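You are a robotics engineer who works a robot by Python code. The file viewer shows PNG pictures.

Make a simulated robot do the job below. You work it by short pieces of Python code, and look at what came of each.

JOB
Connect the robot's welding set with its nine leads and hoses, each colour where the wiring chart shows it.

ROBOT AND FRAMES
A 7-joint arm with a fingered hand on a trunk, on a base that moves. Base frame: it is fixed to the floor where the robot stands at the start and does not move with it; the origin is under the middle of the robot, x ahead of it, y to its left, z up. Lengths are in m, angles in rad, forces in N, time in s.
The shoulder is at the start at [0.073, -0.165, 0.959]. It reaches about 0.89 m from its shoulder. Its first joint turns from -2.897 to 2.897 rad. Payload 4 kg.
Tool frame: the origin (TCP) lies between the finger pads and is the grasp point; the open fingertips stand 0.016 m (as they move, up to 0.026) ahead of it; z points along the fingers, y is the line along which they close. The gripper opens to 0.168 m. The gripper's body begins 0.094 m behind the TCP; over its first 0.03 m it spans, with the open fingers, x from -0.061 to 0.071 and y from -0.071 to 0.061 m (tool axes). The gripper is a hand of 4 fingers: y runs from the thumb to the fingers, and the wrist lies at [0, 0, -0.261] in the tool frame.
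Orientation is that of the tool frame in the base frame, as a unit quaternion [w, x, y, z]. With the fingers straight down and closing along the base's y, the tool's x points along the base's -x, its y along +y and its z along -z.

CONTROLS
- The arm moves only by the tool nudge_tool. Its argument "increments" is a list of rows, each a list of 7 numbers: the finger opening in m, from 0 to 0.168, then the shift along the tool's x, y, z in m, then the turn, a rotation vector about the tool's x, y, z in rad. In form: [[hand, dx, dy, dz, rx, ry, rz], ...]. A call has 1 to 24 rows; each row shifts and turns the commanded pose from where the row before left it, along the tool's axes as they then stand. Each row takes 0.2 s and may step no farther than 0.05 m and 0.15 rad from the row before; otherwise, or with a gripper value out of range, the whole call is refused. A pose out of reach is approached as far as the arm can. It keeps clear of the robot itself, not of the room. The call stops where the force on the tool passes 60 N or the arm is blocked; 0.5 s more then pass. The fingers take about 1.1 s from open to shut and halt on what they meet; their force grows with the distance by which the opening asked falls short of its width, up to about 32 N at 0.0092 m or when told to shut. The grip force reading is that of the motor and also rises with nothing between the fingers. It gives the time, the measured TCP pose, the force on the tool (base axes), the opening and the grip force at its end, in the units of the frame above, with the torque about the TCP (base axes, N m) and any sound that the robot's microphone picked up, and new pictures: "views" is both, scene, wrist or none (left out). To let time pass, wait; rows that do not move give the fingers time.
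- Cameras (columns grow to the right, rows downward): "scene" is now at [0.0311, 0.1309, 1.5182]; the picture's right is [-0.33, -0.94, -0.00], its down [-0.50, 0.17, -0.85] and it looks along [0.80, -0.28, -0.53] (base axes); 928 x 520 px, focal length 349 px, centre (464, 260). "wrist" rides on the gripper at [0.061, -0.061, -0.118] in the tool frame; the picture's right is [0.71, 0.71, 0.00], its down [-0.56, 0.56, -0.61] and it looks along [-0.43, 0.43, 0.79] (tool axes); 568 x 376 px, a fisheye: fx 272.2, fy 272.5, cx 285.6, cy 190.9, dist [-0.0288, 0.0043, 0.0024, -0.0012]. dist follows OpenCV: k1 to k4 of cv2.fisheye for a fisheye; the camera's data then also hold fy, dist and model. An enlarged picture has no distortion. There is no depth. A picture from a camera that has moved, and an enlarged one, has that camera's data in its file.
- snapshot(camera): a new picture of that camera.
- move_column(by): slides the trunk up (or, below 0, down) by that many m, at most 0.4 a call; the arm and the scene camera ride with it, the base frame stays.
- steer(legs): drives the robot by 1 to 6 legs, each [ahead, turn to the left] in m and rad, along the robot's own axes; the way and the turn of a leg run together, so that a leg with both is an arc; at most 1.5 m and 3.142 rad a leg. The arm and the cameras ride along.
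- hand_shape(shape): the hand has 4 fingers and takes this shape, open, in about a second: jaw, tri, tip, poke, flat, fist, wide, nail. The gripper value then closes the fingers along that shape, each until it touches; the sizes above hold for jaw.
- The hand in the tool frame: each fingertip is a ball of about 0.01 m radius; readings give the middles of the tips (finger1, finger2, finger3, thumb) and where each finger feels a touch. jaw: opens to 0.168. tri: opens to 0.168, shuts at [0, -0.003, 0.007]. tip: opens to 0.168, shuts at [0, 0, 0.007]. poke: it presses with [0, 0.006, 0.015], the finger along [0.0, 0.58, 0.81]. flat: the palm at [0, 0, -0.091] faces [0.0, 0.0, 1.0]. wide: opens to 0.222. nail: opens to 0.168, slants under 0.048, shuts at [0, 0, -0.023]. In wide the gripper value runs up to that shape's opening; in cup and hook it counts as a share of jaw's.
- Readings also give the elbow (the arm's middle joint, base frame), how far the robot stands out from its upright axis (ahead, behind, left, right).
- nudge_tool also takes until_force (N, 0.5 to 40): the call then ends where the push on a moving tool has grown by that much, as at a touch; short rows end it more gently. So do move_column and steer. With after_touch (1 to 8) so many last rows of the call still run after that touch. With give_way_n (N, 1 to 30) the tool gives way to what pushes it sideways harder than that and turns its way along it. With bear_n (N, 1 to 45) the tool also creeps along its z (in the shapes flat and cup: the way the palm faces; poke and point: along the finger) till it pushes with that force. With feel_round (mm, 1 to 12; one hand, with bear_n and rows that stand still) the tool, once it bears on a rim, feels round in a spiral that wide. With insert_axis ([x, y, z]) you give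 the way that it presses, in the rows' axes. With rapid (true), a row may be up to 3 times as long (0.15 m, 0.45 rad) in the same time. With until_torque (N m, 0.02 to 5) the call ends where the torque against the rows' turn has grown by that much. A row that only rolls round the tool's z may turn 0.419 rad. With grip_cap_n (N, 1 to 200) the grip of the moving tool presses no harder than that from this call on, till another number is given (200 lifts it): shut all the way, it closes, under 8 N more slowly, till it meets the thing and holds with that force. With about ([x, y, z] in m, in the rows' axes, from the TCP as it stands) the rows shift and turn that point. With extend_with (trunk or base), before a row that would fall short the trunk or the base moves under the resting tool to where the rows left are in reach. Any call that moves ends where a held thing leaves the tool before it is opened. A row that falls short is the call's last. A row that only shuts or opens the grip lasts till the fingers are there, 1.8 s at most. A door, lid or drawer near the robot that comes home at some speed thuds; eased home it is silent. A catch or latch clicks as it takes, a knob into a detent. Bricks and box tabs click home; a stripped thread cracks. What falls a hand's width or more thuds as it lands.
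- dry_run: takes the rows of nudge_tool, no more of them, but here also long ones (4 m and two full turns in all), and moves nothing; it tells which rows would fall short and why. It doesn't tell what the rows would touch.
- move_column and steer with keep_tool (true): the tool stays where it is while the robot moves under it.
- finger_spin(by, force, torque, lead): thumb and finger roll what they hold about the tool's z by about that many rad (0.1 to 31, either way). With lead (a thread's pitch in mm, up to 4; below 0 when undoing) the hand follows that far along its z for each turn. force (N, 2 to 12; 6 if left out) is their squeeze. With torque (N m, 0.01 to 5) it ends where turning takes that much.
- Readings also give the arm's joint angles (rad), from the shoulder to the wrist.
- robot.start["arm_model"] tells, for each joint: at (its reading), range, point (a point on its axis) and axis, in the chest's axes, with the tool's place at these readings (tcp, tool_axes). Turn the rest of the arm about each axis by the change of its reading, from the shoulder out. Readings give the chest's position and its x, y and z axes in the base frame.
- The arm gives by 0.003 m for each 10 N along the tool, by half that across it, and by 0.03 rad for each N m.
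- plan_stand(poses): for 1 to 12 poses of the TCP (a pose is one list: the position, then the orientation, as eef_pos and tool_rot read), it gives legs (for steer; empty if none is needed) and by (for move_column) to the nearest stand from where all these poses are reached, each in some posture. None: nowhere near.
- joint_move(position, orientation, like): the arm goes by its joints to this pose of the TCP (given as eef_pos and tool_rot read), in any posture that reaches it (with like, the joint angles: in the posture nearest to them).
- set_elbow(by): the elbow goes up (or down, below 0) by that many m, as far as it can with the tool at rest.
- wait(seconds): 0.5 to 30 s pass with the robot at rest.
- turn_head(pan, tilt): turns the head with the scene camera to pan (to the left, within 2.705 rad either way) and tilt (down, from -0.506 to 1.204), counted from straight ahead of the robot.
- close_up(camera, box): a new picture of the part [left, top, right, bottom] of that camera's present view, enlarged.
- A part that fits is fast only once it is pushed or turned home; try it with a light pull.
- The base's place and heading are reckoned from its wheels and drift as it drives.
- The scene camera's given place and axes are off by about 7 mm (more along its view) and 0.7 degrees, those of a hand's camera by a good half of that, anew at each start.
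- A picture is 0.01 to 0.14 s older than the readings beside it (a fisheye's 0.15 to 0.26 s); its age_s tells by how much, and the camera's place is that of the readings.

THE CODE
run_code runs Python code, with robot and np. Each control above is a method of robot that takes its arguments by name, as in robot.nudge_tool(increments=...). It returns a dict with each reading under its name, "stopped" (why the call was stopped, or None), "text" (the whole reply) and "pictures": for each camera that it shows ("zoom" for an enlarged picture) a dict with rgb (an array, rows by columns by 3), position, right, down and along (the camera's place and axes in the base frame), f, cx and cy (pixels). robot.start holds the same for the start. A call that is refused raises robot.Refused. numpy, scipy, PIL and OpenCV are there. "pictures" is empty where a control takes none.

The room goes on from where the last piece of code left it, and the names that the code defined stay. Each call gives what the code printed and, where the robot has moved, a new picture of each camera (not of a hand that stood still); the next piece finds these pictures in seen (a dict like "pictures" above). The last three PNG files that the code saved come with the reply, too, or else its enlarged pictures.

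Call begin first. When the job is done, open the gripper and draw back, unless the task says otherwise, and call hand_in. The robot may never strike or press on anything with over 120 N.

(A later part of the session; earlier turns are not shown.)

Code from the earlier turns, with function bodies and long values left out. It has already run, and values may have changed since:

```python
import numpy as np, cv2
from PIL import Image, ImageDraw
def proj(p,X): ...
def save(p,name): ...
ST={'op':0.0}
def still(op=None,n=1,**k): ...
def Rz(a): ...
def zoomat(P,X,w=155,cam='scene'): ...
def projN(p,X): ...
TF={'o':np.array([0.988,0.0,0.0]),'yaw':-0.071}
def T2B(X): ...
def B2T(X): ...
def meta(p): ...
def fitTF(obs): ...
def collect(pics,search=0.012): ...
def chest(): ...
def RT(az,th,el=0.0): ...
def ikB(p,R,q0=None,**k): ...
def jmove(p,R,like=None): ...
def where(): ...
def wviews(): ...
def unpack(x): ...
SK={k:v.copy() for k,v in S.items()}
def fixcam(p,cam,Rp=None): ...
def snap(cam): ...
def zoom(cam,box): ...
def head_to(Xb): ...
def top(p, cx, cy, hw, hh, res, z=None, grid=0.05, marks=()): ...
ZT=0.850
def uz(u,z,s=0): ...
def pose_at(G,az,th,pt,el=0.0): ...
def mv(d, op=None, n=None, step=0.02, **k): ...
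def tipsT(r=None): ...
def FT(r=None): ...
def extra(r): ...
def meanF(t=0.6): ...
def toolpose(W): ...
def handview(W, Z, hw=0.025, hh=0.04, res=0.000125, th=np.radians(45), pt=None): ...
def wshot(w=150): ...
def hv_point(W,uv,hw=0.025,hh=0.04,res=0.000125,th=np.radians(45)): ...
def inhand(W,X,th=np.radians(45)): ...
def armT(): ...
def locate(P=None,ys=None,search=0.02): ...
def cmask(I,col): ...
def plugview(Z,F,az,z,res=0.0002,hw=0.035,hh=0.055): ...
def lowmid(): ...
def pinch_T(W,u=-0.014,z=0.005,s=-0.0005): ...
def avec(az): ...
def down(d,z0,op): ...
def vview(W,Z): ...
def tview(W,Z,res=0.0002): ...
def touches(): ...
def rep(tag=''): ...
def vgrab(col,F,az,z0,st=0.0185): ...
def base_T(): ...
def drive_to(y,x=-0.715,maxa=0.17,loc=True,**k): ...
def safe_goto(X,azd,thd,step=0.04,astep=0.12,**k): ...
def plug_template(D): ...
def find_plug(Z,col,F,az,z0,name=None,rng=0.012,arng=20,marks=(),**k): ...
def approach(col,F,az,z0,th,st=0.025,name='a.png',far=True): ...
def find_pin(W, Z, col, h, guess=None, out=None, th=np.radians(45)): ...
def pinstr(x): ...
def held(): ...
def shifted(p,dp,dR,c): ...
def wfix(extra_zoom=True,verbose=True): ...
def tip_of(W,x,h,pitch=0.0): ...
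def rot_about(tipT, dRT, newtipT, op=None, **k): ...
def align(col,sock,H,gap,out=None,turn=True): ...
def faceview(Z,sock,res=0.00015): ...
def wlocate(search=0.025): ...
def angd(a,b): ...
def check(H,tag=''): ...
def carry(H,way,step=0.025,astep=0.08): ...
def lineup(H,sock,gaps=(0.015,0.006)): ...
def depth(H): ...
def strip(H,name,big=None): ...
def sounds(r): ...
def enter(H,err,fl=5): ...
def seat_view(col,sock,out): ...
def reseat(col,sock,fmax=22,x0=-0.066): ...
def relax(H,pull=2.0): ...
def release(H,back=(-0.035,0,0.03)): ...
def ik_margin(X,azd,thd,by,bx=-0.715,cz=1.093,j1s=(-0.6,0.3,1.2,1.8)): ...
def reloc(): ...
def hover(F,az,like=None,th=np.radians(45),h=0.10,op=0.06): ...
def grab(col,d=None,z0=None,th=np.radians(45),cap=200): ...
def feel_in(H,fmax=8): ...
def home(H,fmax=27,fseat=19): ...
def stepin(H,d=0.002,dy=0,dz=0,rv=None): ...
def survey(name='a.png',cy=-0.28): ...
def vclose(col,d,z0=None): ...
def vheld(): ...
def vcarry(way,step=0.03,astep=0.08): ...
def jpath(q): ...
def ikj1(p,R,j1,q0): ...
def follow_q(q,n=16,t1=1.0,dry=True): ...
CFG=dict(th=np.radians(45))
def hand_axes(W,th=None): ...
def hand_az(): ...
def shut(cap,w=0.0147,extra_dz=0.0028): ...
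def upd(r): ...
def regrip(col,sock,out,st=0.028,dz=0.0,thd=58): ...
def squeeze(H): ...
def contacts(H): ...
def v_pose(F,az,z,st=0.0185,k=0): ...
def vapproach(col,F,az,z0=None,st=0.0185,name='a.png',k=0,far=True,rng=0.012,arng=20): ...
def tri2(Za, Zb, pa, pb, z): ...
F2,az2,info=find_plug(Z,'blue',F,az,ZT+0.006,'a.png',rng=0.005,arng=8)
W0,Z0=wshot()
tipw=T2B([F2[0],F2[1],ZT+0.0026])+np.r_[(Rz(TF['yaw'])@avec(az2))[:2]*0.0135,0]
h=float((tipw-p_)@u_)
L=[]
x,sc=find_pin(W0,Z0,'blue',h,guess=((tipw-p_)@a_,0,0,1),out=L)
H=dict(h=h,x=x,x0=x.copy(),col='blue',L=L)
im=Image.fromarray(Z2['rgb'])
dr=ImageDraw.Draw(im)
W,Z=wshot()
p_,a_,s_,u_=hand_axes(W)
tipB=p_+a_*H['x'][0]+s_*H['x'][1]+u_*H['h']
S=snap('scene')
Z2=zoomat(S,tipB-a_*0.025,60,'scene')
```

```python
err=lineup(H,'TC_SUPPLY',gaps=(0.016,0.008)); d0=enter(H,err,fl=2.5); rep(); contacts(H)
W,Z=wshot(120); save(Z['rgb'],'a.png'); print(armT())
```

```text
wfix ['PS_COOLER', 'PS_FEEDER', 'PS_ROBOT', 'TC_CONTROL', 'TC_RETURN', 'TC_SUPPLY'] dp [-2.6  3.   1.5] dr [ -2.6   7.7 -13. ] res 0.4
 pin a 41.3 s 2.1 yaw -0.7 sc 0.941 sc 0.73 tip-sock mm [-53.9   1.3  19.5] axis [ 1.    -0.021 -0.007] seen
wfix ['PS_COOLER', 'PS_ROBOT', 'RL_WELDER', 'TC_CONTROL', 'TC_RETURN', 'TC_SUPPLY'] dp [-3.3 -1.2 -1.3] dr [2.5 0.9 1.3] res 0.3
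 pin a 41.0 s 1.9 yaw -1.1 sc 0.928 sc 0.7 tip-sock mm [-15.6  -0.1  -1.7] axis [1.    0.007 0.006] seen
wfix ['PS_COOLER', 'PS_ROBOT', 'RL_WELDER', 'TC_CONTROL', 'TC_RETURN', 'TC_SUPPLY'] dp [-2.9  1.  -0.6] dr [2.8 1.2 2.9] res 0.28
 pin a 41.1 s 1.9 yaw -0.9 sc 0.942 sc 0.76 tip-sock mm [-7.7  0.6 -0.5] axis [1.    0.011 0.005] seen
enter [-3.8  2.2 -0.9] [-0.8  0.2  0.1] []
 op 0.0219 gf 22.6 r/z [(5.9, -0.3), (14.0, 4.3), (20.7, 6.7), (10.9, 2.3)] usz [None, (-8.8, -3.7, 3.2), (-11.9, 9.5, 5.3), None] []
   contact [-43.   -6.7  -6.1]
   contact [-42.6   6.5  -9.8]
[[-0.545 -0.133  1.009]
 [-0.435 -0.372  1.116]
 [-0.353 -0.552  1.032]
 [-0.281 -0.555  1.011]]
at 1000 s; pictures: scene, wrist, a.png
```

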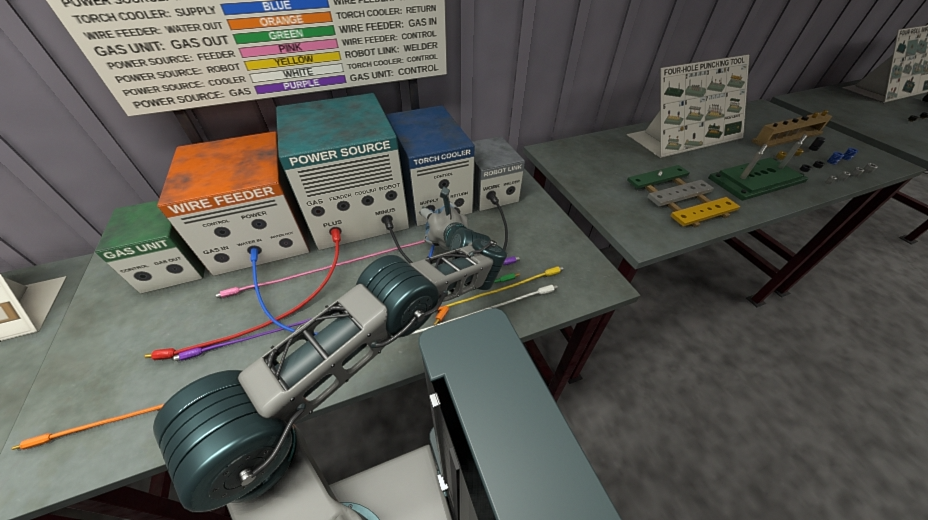

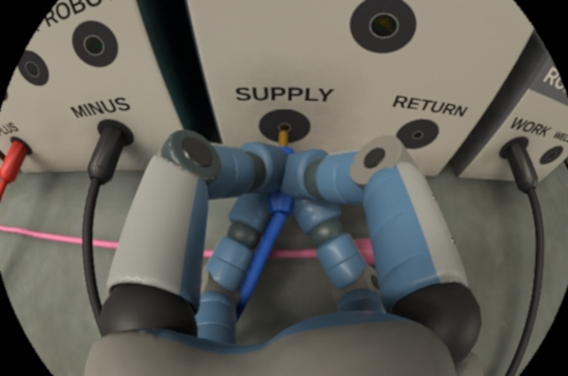

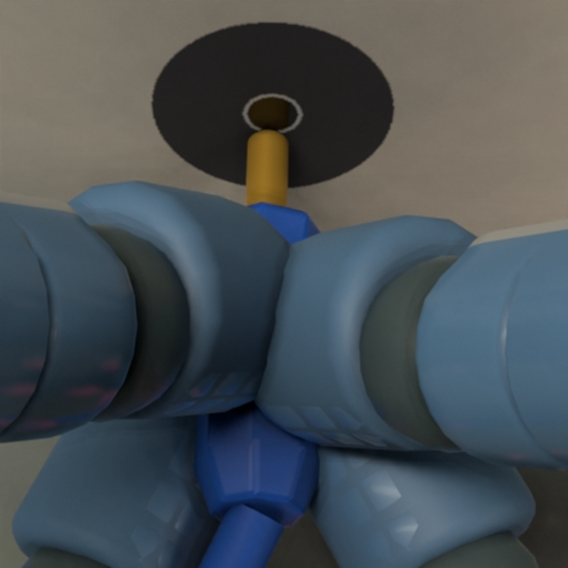

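```python
H['tip']=SK['TC_SUPPLY']+[0,0.0007,-0.0054]; H['pS']=ST['p'].copy()
mv([-0.003,0,0],n=1); mv([0,-0.0007,0.0054],n=1); still(n=1); print(depth(H).round(1))
r=mv([0.012,0,0],n=12,until_force=3); print(depth(H).round(1),meanF(0.5).round(1))
W,Z=wshot(120); save(Z['rgb'],'a.png')
```

```text
[-3.1 -0.7  1. ]
[ 4.8 -0.5  1.5] [-0.4  0.1 -0.4]
at 1004 s; pictures: scene, wrist, a.png
```

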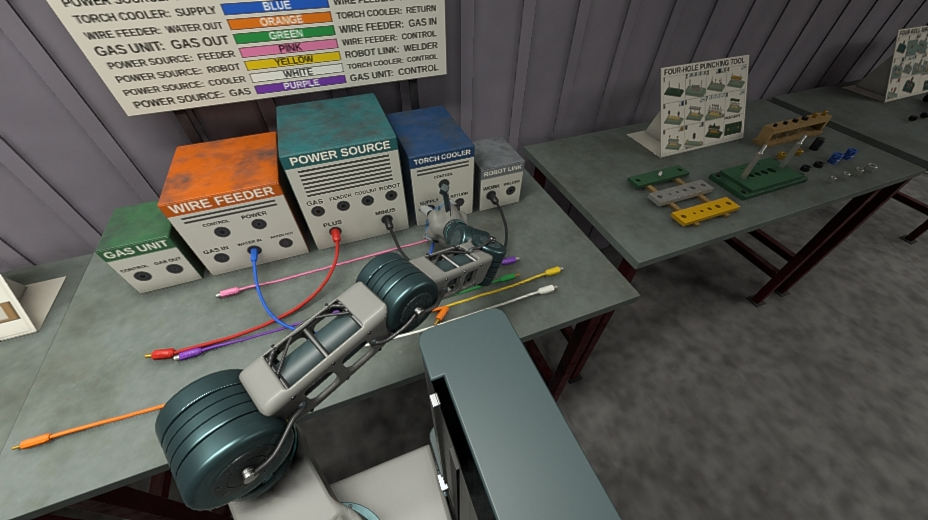

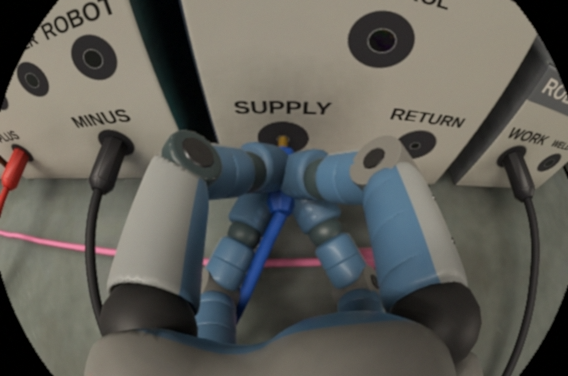

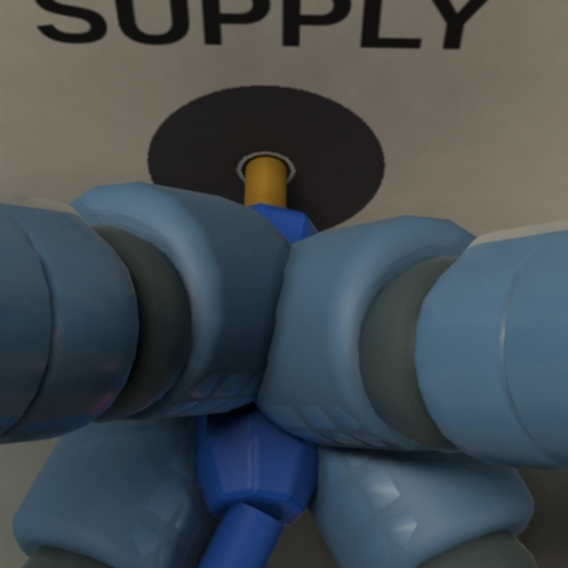

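```python
sn=home(H,fmax=29); print(sn); contacts(H); rep()
W,Z=wshot(120); save(Z['rgb'],'a.png')
```

```text
[ 6.5 -1.2  1.4] [-5.   0.3 -0.3] M [0.01 0.04] [14.0, 21.0] 32.0 -xx-
   [10.3  0.2  0.6] [-3.8 -0.2 -0.1] M [ 0.02 -0.01] [14.0, 21.0] 31.4 -xx-
   [10.9 -1.6  1.3] [-7.6  1.  -0.2] M [-0.02  0.01] [14.0, 21.0] 31.8 -xx-
   [12.5 -0.8  1.1] [-10.8   0.9  -0.2] M [-0.03 -0.01] [14.0, 21.0] 32.6 -xx-
   [ 1010.4 heard: snap ]
   [16.7 -0.6  1.4] [-10.7   1.4  -0.6] M [-0.04 -0.  ] [14.0, 21.0] 31.5 -xx-
   [16.9 -1.4  0.3] [-13.    2.2  -0.2] M [-0.   -0.02] [14.0, 21.0] 32.2 -xx-
   [17.1 -1.3  0.4] [-17.6   1.8  -0.2] M [ 0.   -0.01] [14.0, 21.0] 32.5 -xx-
   [17.4 -1.7  0.8] [-24.4   3.5   0.4] M [-0.03 -0.09] [13.7, 21.0] 32.1 -xx-
True
   contact [-25.1  -8.9   0.9]
   contact [-25.8   3.8  -2.9]
 op 0.0217 gf 32.1 r/z [(5.9, -0.3), (13.7, 3.7), (21.0, 6.2), (10.9, 2.3)] usz [None, (-7.8, -3.5, 3.4), (-11.5, 9.2, 4.6), None] []
at 1014 s; pictures: scene, wrist, a.png
```

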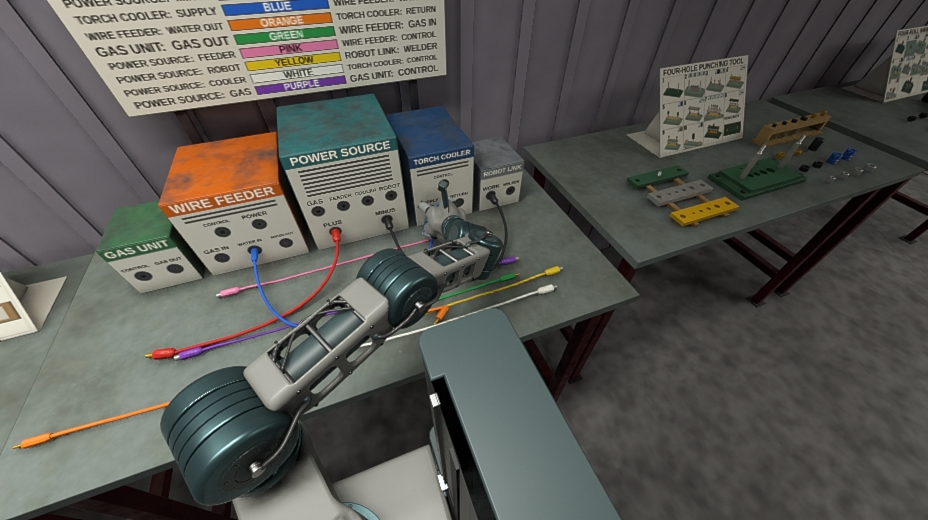

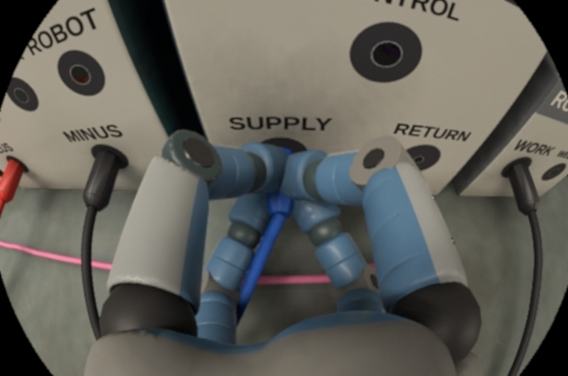

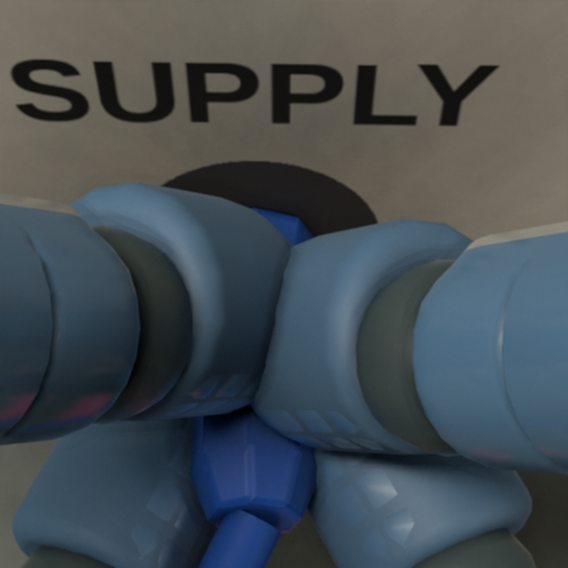

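```python
ok=relax(H); o=release(H,back=(-0.03,0,0.04)); print(ok); save(o,'a.png')
r=safe_goto([-0.17,-0.50,1.05],0,45,op=0.05)
```

```text
pull [16.4  0.1  1.5] [ 3.4 -2.2  0.2]
release [ 2.1 -2.2  0.8] [-0.7 -0.6 -0.8] [ 0.8 -0.1  0.1] []
True
at 1026 s; pictures: scene, wrist, a.png
```

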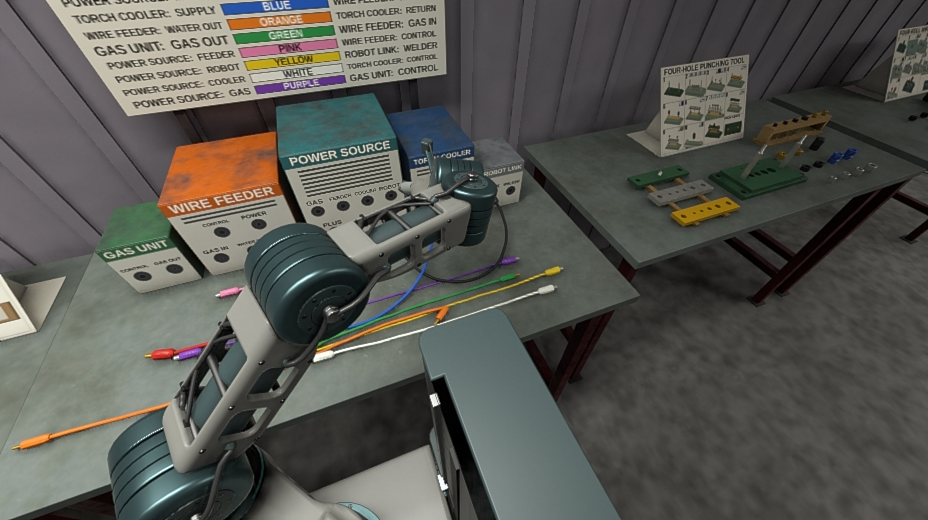

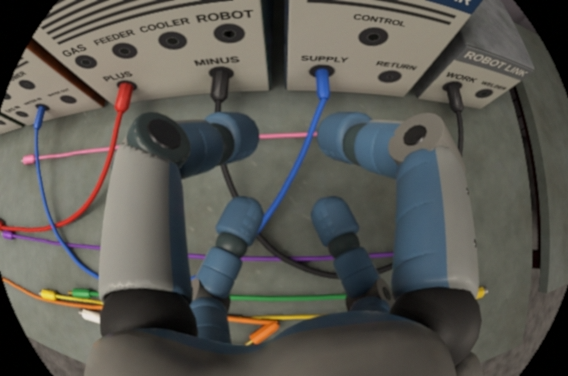

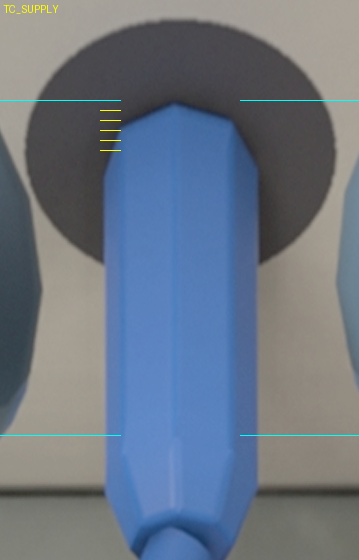

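```python
CFG['th']=np.radians(45)
r=safe_goto([-0.30,-0.46,1.0],0,10,op=0.11); still(n=1); where()
W=snap('wrist'); X=T2B([-0.32,-0.46,0.857]); Z1=zoomat(W,X,200,'wrist')
save(top(Z1,-0.31,-0.46,0.10,0.07,0.0003,z=ZT+0.007,grid=0.02),'a.png')
P=survey('b.png')
```

```text
tcp T [-0.301  -0.4606  0.9993] zaxis [ 0.172  0.004 -0.985] q [0.634, 2.03, 0.696, 1.04, -0.574, 1.281, 1.822] F [ 0.2 -0.5 -0.9] op 0.1092 0.0 chestT [-0.698 -0.256  1.088]
at 1029 s; pictures: scene, wrist, a.png, b.png
```

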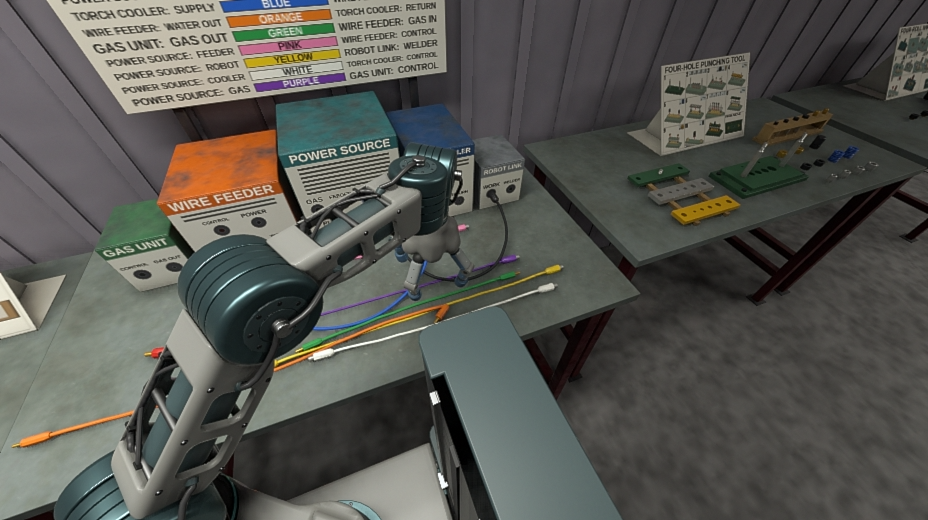

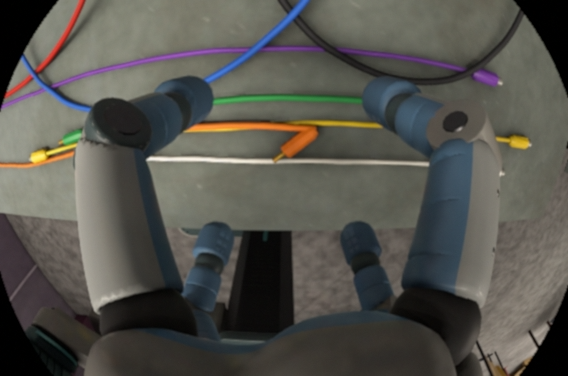

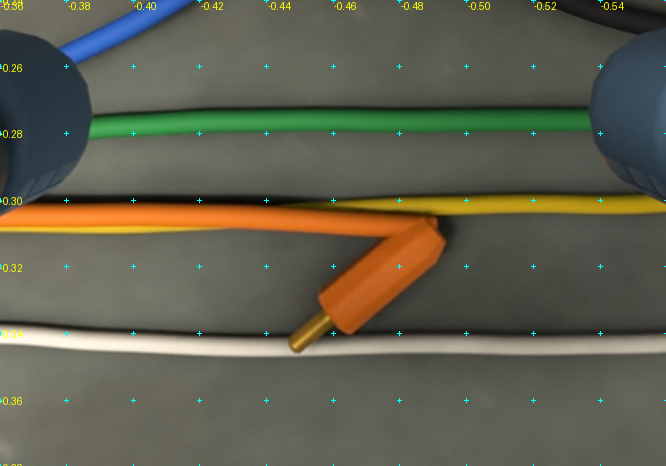

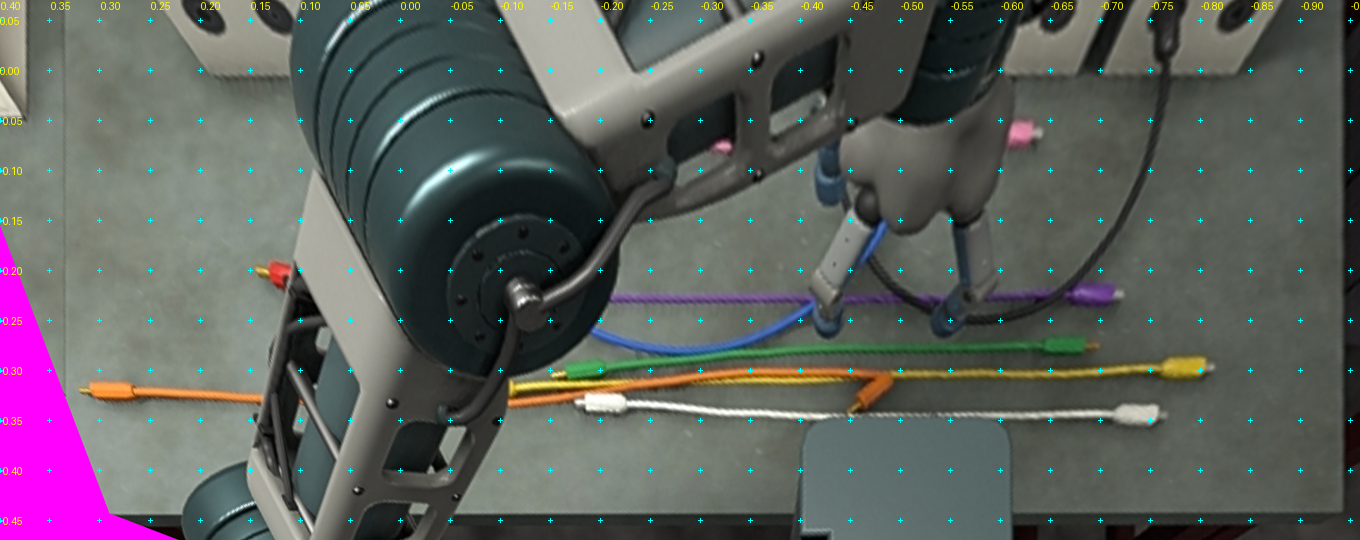

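```python
r=safe_goto([-0.322,-0.42,0.93],45,0); r=upd(robot.hand_shape(shape='poke')); print(r['text'][:1200]); ST['op']=r['opening']
print((tipsT()-[0,0,ZT]).round(3))
S=snap('scene'); Z2=zoomat(S,T2B([-0.32,-0.44,0.90]),140,'scene'); save(Z2['rgb'],'a.png')
```

```text
t: 1032.4
eef_pos: [0.6108, -0.42, 0.9312]
tool_rot: [0.0, 0.998, -0.058, 0.0]
ft_force: [-0.5, -0.4, -0.1]
moment: [0.01, 0.03, -0.05]
opening: 0.0001
gripper_force: 0.0
shape: poke
fingertips: [[0.0198, -0.0002, -0.0237], [-0.0004, 0.0185, -0.0242], [-0.0194, 0.0004, -0.0229], [0.0001, 0.0046, 0.0056]]
joint angles: [0.253, 2.175, 0.878, 0.942, 0.005, 1.321, 0.714]
elbow: [0.4507, -0.1866, 1.2263]
trunk travel left (down, up): [-0.573, 0.017]
robot x, y, heading: [0.2555, -0.2145, 1.463]
stands out: [0.316, 0.255, 0.267, 0.466]
chest position: [0.2558, -0.2136, 1.0881]
chest axes: [[0.1119, 0.9937, 0.0], [-0.9937, 0.1119, 0.0001], [0.0001, 0.0, 1.0]]
head pan, tilt: [-1.943, 0.813]
[[-0.302 -0.42   0.105]
 [-0.322 -0.438  0.105]
 [-0.341 -0.42   0.104]
 [-0.321 -0.425  0.076]]
at 1032 s; pictures: scene, wrist, a.png
```

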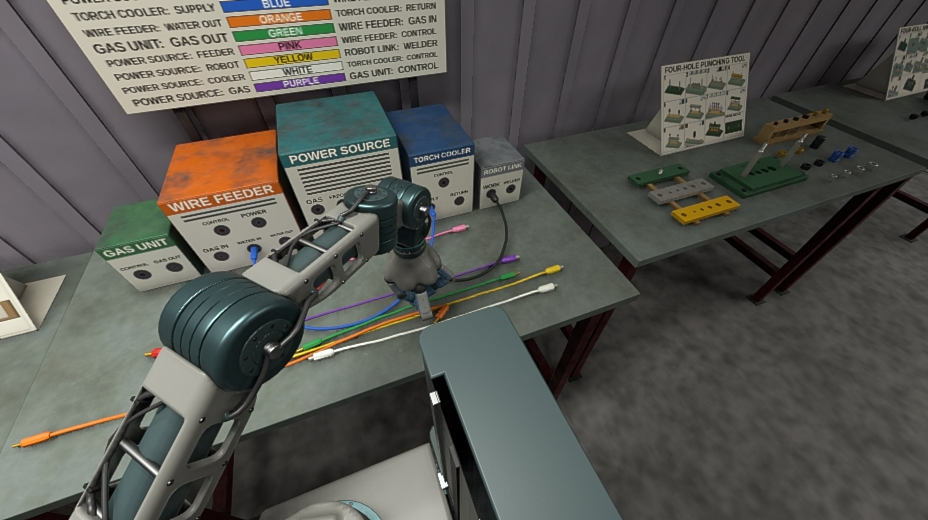

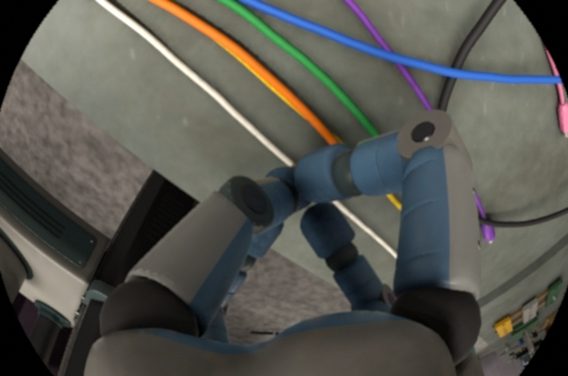

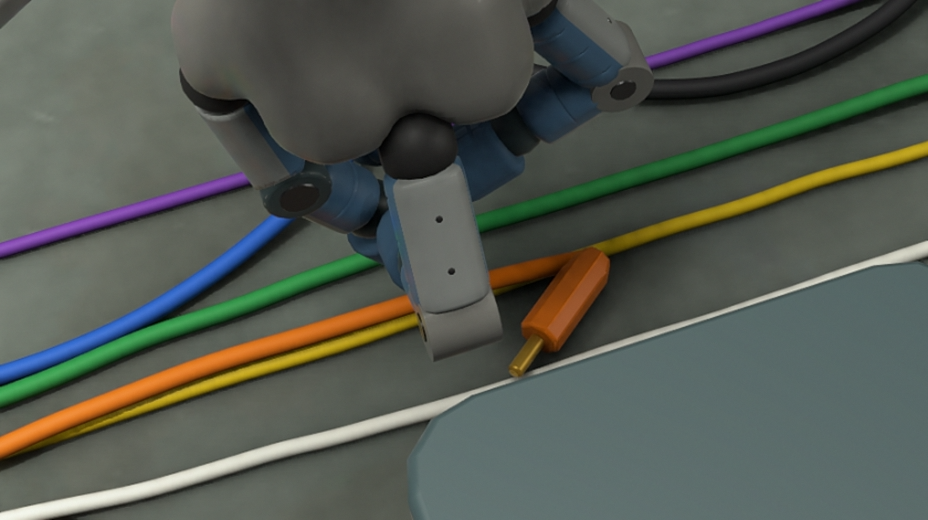

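```python
def thumb(): return tipsT()[3]
def thumb_to(x,y,step=0.01,**k):
    t=thumb(); return mv([x-t[0],y-t[1],0],step=step,**k)
thumb_to(-0.3245,-0.425); mv([0,0,ZT+0.022-thumb()[2]]); r=mv([0,0,-0.016],n=12,until_force=2.0); print(thumb()-[0,0,ZT],'stopped in row' in r['text'])
mv([0,0,0.002],n=1)
thumb_to(-0.37,-0.425,step=0.008); print(FT().round(1))
thumb_to(-0.328,-0.432); 
for x,y in [(-0.325,-0.452),(-0.331,-0.464),(-0.340,-0.473)]: thumb_to(x,y,step=0.006); print(thumb().round(3),FT().round(1))
thumb_to(-0.340,-0.465); mv([0,0,0.08]); r=upd(robot.hand_shape(shape='jaw')); ST['op']=r['opening']
r=safe_goto([-0.32,-0.48,0.97],0,10,op=0.11); still(n=1)
W=snap('wrist'); X=T2B([-0.33,-0.48,0.857]); Z1=zoomat(W,X,200,'wrist')
save(top(Z1,-0.33,-0.48,0.10,0.07,0.0003,z=ZT+0.007,grid=0.02),'a.png')
```

```text
[-0.3224 -0.4211  0.0109] True
[ 0.1 -0.1  0. ]
[-0.326 -0.453  0.862] [-0.   0.3 -0.8]
[-0.332 -0.464  0.863] [ 0.3 -0.4  0.4]
[-0.34  -0.473  0.862] [-0.1 -0.7 -1.2]
goto residual 0.0048 0.007 []
at 1048 s; pictures: scene, wrist, a.png
```

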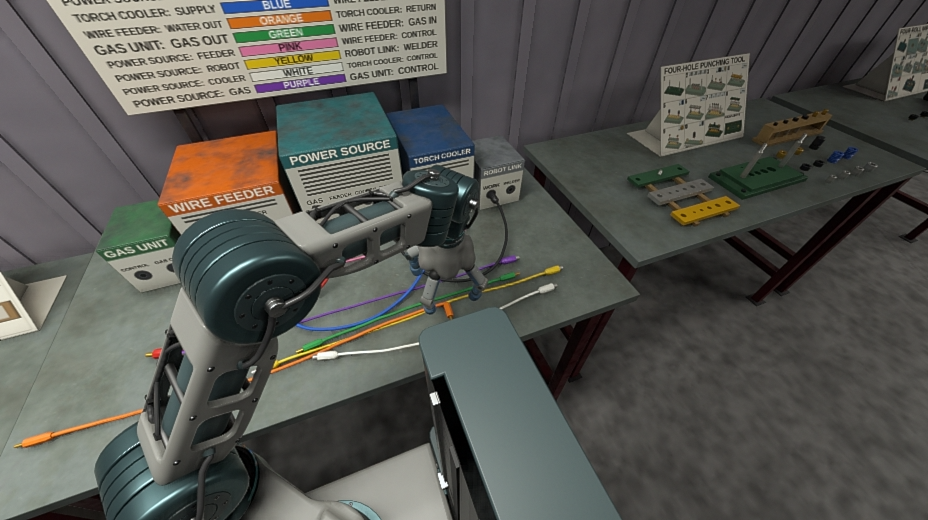

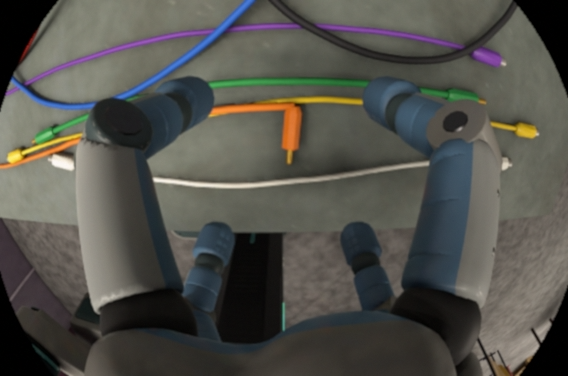

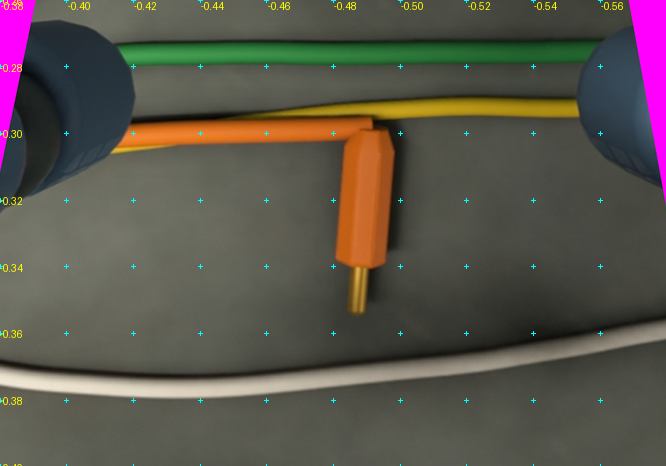

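```python
r=safe_goto([-0.322,-0.489,0.95],42,0); r=upd(robot.hand_shape(shape='nail')); ST['op']=r['opening']; print(r['opening'],r['fingertips'])
for op in (0.06,0.04,0.028,0.02):
    r=still(op,2); print(op,r['opening'],r['fingertips'])
r=still(0.028,2)
S=snap('scene'); Z2=zoomat(S,T2B([-0.32,-0.49,0.95]),200,'scene'); save(Z2['rgb'],'a.png')
```

```text
0.1671 [[0.1202, -0.0008, -0.0091], [-0.0005, 0.0928, 0.0052], [-0.1206, 0.0002, -0.0104], [-0.0001, -0.094, 0.0066]]
0.06 0.0613 [[0.1161, -0.0006, -0.0057], [-0.0003, 0.0252, -0.0093], [-0.1169, 0.0, -0.0062], [0.0002, -0.03, -0.0103]]
0.04 0.0396 [[0.1232, -0.0008, -0.0124], [0.0001, 0.0273, -0.0244], [-0.1239, -0.0006, -0.013], [-0.0003, -0.0289, -0.0237]]
0.028 0.0283 [[0.1245, 0.0005, -0.0123], [0.0, 0.0227, -0.0251], [-0.1228, 0.0005, -0.0123], [0.0003, -0.0229, -0.0239]]
0.02 0.0194 [[0.1245, 0.0005, -0.0123], [-0.0004, 0.019, -0.0233], [-0.1236, 0.0002, -0.0118], [0.0, -0.0203, -0.0228]]
at 1058 s; pictures: scene, wrist, a.png
```

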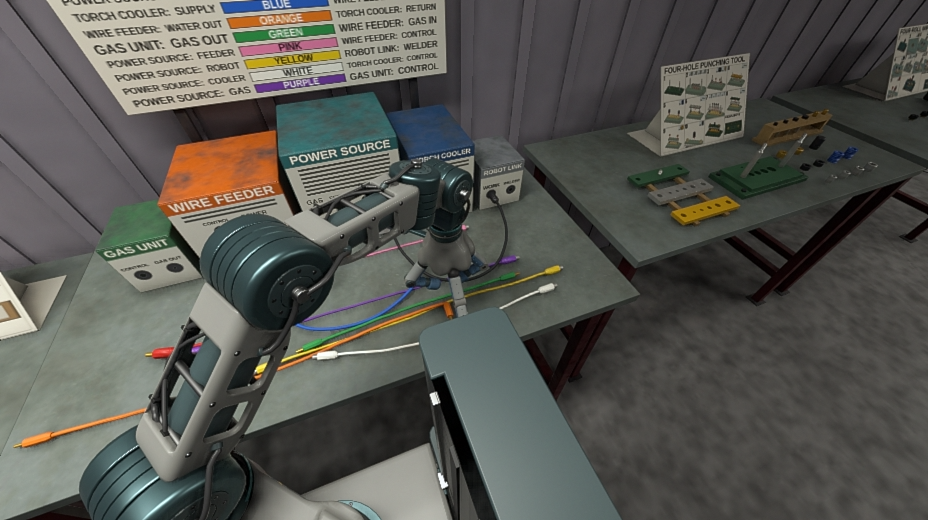

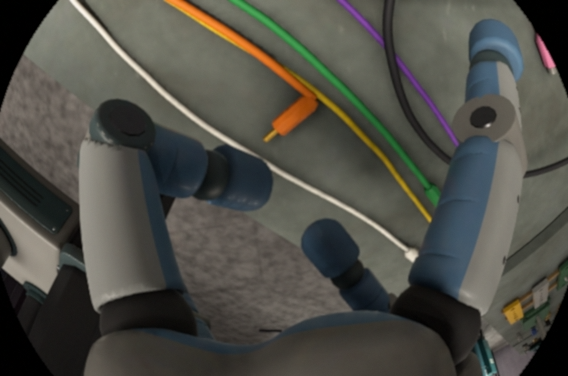

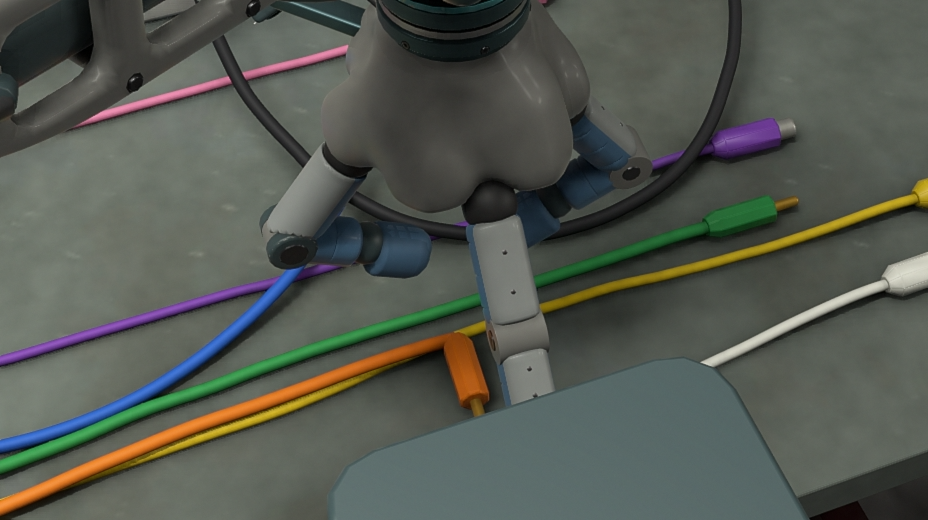

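```python
r=upd(robot.hand_shape(shape='tip')); ST['op']=r['opening']; r=still(0.034,3); print(r['fingertips'])
r=safe_goto([-0.322,-0.489,0.905],42,0); still(n=2)
W=snap('wrist'); Z=zoomat(W,T2B([-0.32,-0.489,0.857]),130,'wrist'); F,az,info=find_plug(Z,'orange',[-0.339,-0.4885],np.radians(177),ZT,'a.png',rng=0.006,arng=8)
d=(F-0.017*avec(az))-pinch_T(W,0,0.006,0); print(F,np.degrees(az),info,d)
```

```text
[[0.1245, 0.0005, -0.0123], [-0.0001, 0.0273, 0.0069], [-0.1238, -0.0005, -0.0124], [0.0004, -0.0271, 0.0078]]
[-0.3359 -0.4895  0.8573] 175.4702271169298 {'score': np.float64(0.81)} [ 0.0021 -0.0025 -0.0412]
at 1063 s; pictures: scene, wrist, a.png
```

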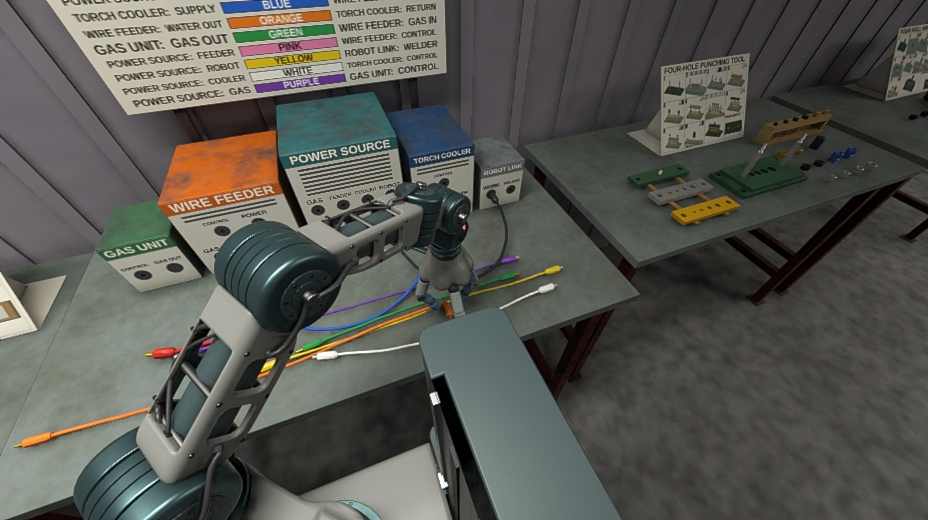

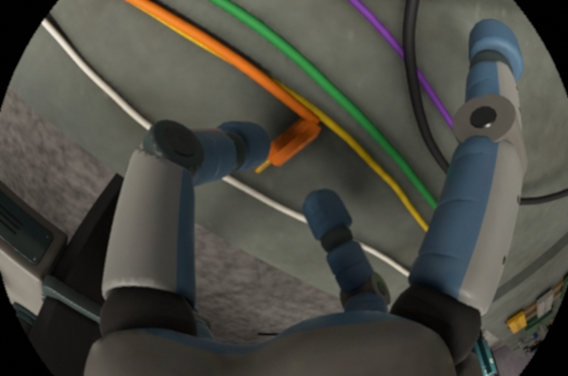

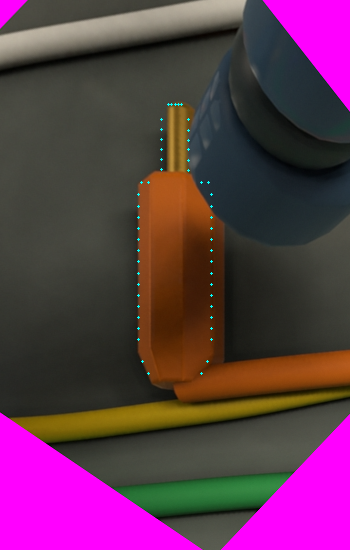

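```python
mv([d[0]-0.001,d[1]+0.0013,0],n=1); mv([0,0,ZT+0.018-tipsT()[[1,3],2].mean()],op=0.028,step=0.01); r=mv([0,0,-0.012],n=12,until_force=3); print((tipsT()-[0,0,ZT]).round(4))
mv([0,0,-0.001],n=1); r=still(0.0,2,grip_cap_n=15); still(0.0,2); rep('tip'); print(FT().round(1))
mv([0,0,0.024],n=3); still(n=1); rep('lift')
W,Z=wshot(170); save(Z['rgb'],'a.png')
```

```text
[[-0.1961 -0.4979  0.031 ]
 [-0.3215 -0.5137  0.0111]
 [-0.4447 -0.4844  0.03  ]
 [-0.3188 -0.4683  0.0111]]
tip op 0.0111 gf 14.7 r/z [(109.2, 0.2), (14.5, 6.0), (98.0, 5.1), (13.8, 6.2)] usz [None, (-5.6, -5.6, 6.8), None, (4.8, 4.5, 6.5)] []
[2.9 0.4 0.4]
lift op 0.0111 gf 15.1 r/z [(98.6, 4.7), (14.5, 6.0), (97.3, 5.0), (13.8, 6.2)] usz [None, (-6.0, -5.7, 6.6), None, (5.2, 4.7, 6.2)] []
at 1071 s; pictures: scene, wrist, a.png
```

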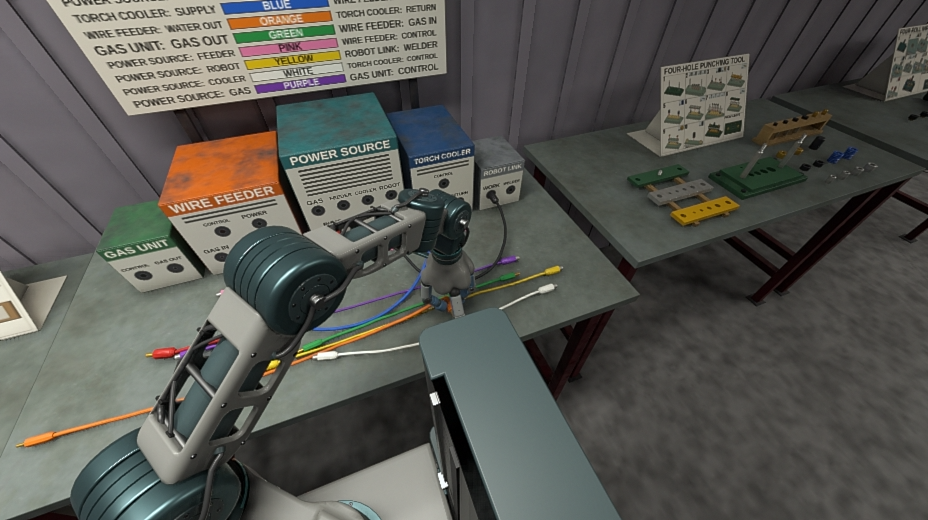

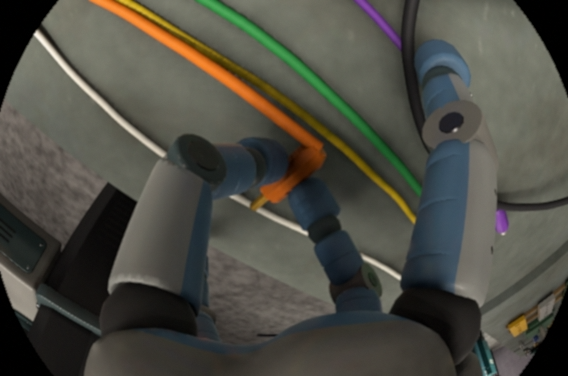

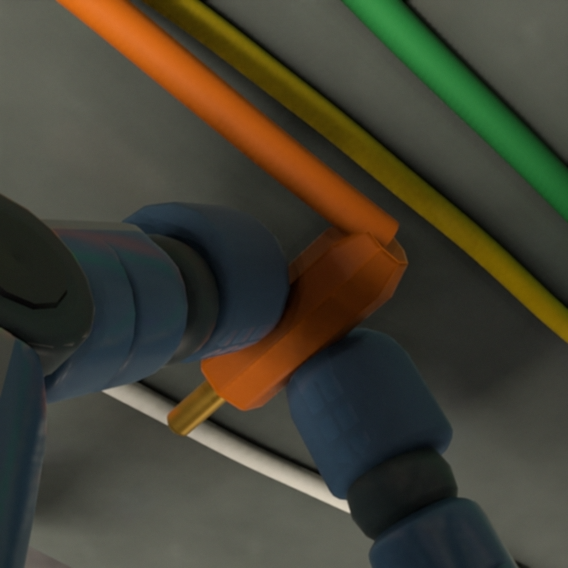

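```python
def theld():
    t=ST['r'].get('touch'); return bool(t) and t[1] is not None and t[3] is not None
for X,a_ in [([-0.31,-0.51,0.92],80),([-0.26,-0.55,0.925],130),([-0.192,-0.590,0.91],176.5)]:
    r=safe_goto(X,a_,0,step=0.02,astep=0.1); rep(str(X))
    if r is None or not theld(): break
where()
W=snap('wrist'); Z1=zoomat(W,T2B([-0.21,-0.56,0.87]),260,'wrist'); save(top(Z1,-0.21,-0.56,0.10,0.07,0.0003,z=ZT+0.015,grid=0.02),'a.png')
```

```text
[-0.31, -0.51, 0.92] op 0.0111 gf 14.6 r/z [(98.6, 4.7), (14.5, 6.0), (97.3, 5.0), (13.8, 6.2)] usz [None, (-5.4, -4.9, 7.2), None, (5.2, 5.7, 6.9)] []
[-0.26, -0.55, 0.925] op 0.0111 gf 15.4 r/z [(98.6, 4.7), (14.5, 6.0), (97.3, 5.0), (13.8, 6.2)] usz [None, (-5.7, -6.2, 7.8), None, (4.7, 5.3, 6.9)] []
[-0.192, -0.59, 0.91] op 0.0111 gf 14.9 r/z [(98.6, 4.7), (14.5, 6.0), (97.3, 5.0), (13.8, 6.2)] usz [None, (-5.6, -4.9, 7.8), None, (4.7, 5.2, 7.0)] []
tcp T [-0.1914 -0.59    0.9104] zaxis [-0.007 -0.006 -1.   ] q [1.454, 0.99, 1.079, 0.672, 0.045, 1.389, -1.642] F [-0.2  0.2 -0.2] op 0.0111 14.9 chestT [-0.698 -0.256  1.094]
at 1078 s; pictures: scene, wrist, a.png
```

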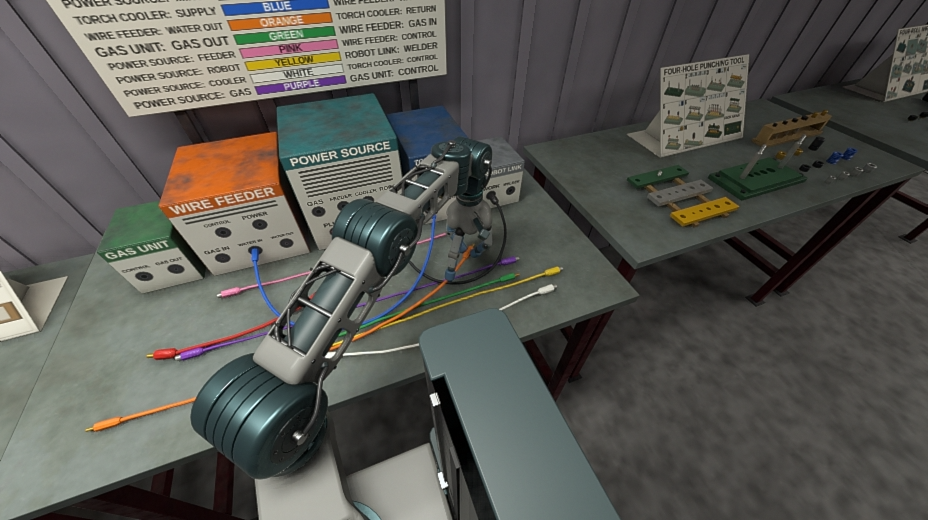

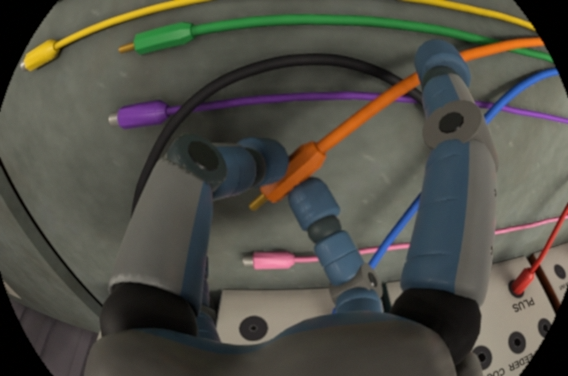

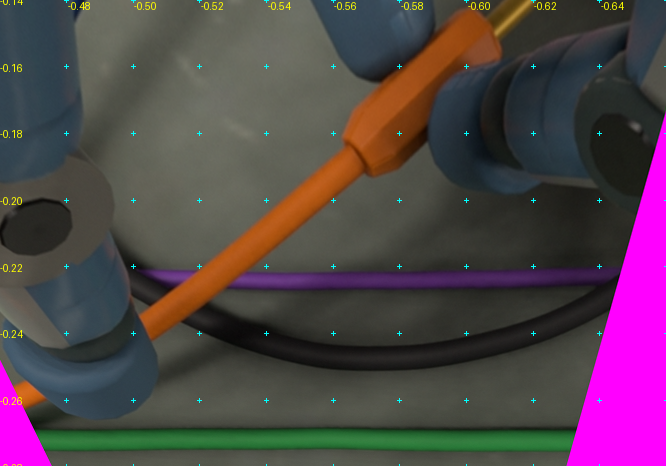

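```python
r=mv([0,0,-0.02],n=2); r=mv([0,0,-0.014],n=8,until_force=1.5); print((tipsT()-[0,0,ZT]).round(3)); still(0.022,2); still(0.04,2,grip_cap_n=200); mv([0,0,0.07],n=3)
r=upd(robot.hand_shape(shape='jaw')); ST['op']=r['opening']
s='''
def look2(cx,cy,name='a.png',hw=0.05,hh=0.04):
    X=T2B([cx,cy,ZT+0.01]); W=snap('wrist'); dW=np.linalg.norm(X-W['position']); Z1=zoomat(W,X,int(min(300,2.6*hw/dW*272*1.3)),'wrist'); S=snap('scene'); Z2=zoomat(S,X,70,'scene')
    a=top(Z1,cx,cy,hw,hh,0.0002,z=ZT+0.0074,grid=0.01); b=top(Z2,cx,cy,hw,hh,0.0002,z=ZT+0.0074,grid=0.01)
    save(np.hstack([a,b]),name); return Z1,Z2
def tri2(Za,Zb,pa,pb,z):
    A=[];b=[]
    for Zc,q in ((Za,pa),(Zb,pb)):
        c=B2T(Zc['position']); d=np.array([q[0],q[1],z])-c; d/=np.linalg.norm(d); M=np.eye(3)-np.outer(d,d); A.append(M); b.append(M@c)
    return np.linalg.lstsq(np.vstack(A),np.concatenate(b),rcond=None)[0]
'''
open('h34.py','w').write(s); exec(s)
for a_ in (120,60,0): r=safe_goto([-0.21,-0.58,0.98],a_,0,op=0.10,astep=0.15)
r=safe_goto([-0.20,-0.58,0.96],-50,38,op=0.09); still(n=1); where()
Z1,Z2=look2(-0.19,-0.59)
```

```text
[[-0.257 -0.516  0.023]
 [-0.181 -0.58   0.021]
 [-0.127 -0.663  0.023]
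 [-0.203 -0.599  0.022]]
tcp T [-0.1997 -0.5785  0.9604] zaxis [ 0.395 -0.468 -0.791] q [0.822, 1.702, 0.686, 1.368, -0.054, 0.429, 2.318] F [-0.4 -0.  -0.2] op 0.0898 0.0 chestT [-0.698 -0.255  1.088]
at 1093 s; pictures: scene, wrist, a.png
```

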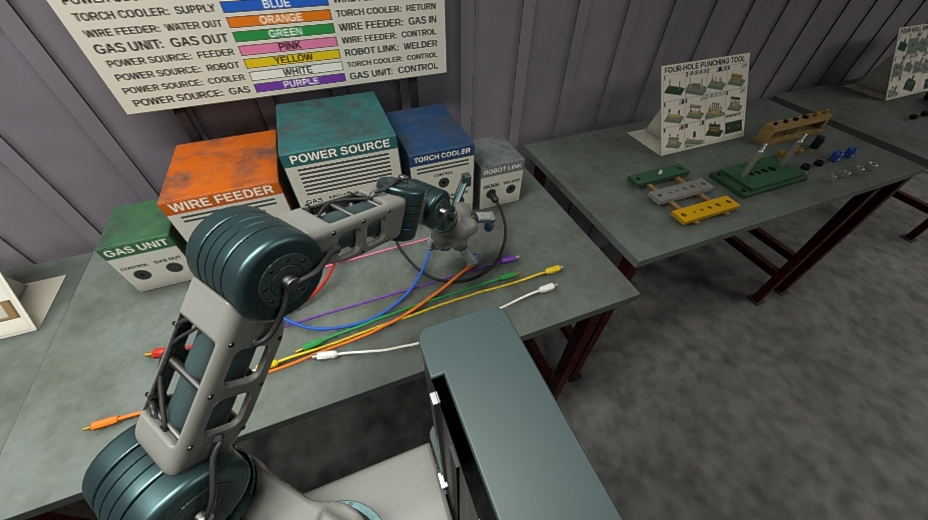

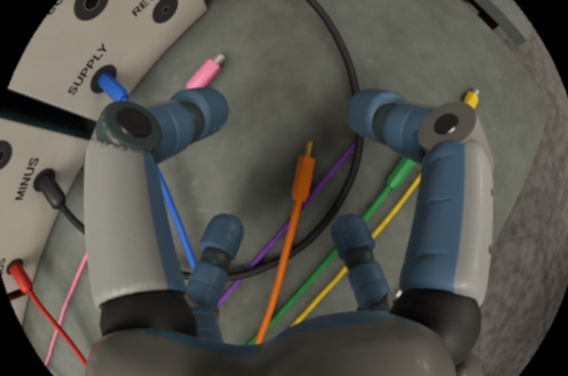

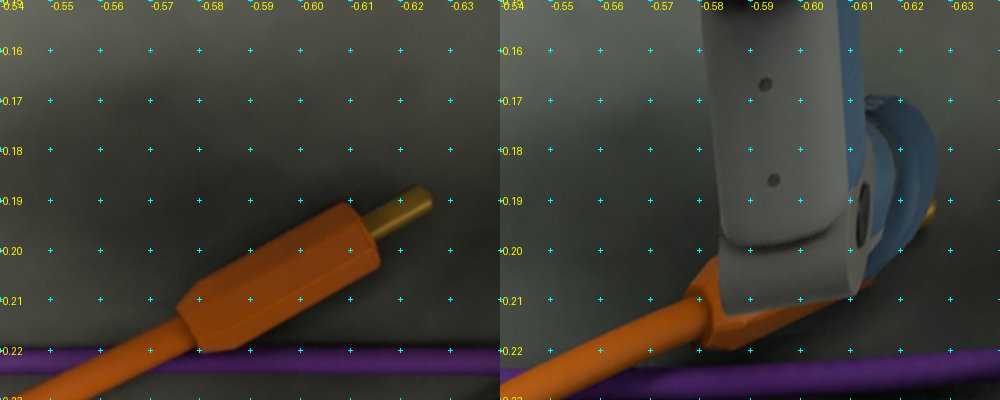

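```python
thw=np.radians(40); az=np.radians(-62); F=np.array([-0.197,-0.612,0])
F,az,d=approach('orange',F,az,ZT+0.002,thw,st=0.027,far=False)
mv([d[0],d[1],0],n=1); mv([0,0,ZT+0.0175-lowmid()[2]],op=0.036,step=0.008); still(n=1); print(FT().round(1),(tipsT()[1:3]-[0,0,ZT]).round(4))
s_=np.array([-np.sin(az),np.cos(az),0]); mv(0.020*s_,n=5); print(FT().round(1)); mv(-0.004*s_,n=1); still(n=1)
W,Z=wshot(); F,az,info=find_plug(Z,'orange',F+0.015*s_,az,ZT+0.002,'a.png',rng=0.008,arng=20); print(F,np.degrees(az),info)
```

```text
near [-0.197  -0.6117  0.8593] -61.1 {'score': np.float64(1.04)} d [ 0.0009  0.0013 -0.0309]
[-0.2  0.2 -0.4] [[-0.2274 -0.5945  0.0197]
 [-0.1941 -0.5765  0.02  ]]
[-0.2  0.1 -1.2]
[-0.183  -0.6027  0.8593] -50.07189065478197 {'score': np.float64(0.8)}
at 1099 s; pictures: scene, wrist, a.png
```

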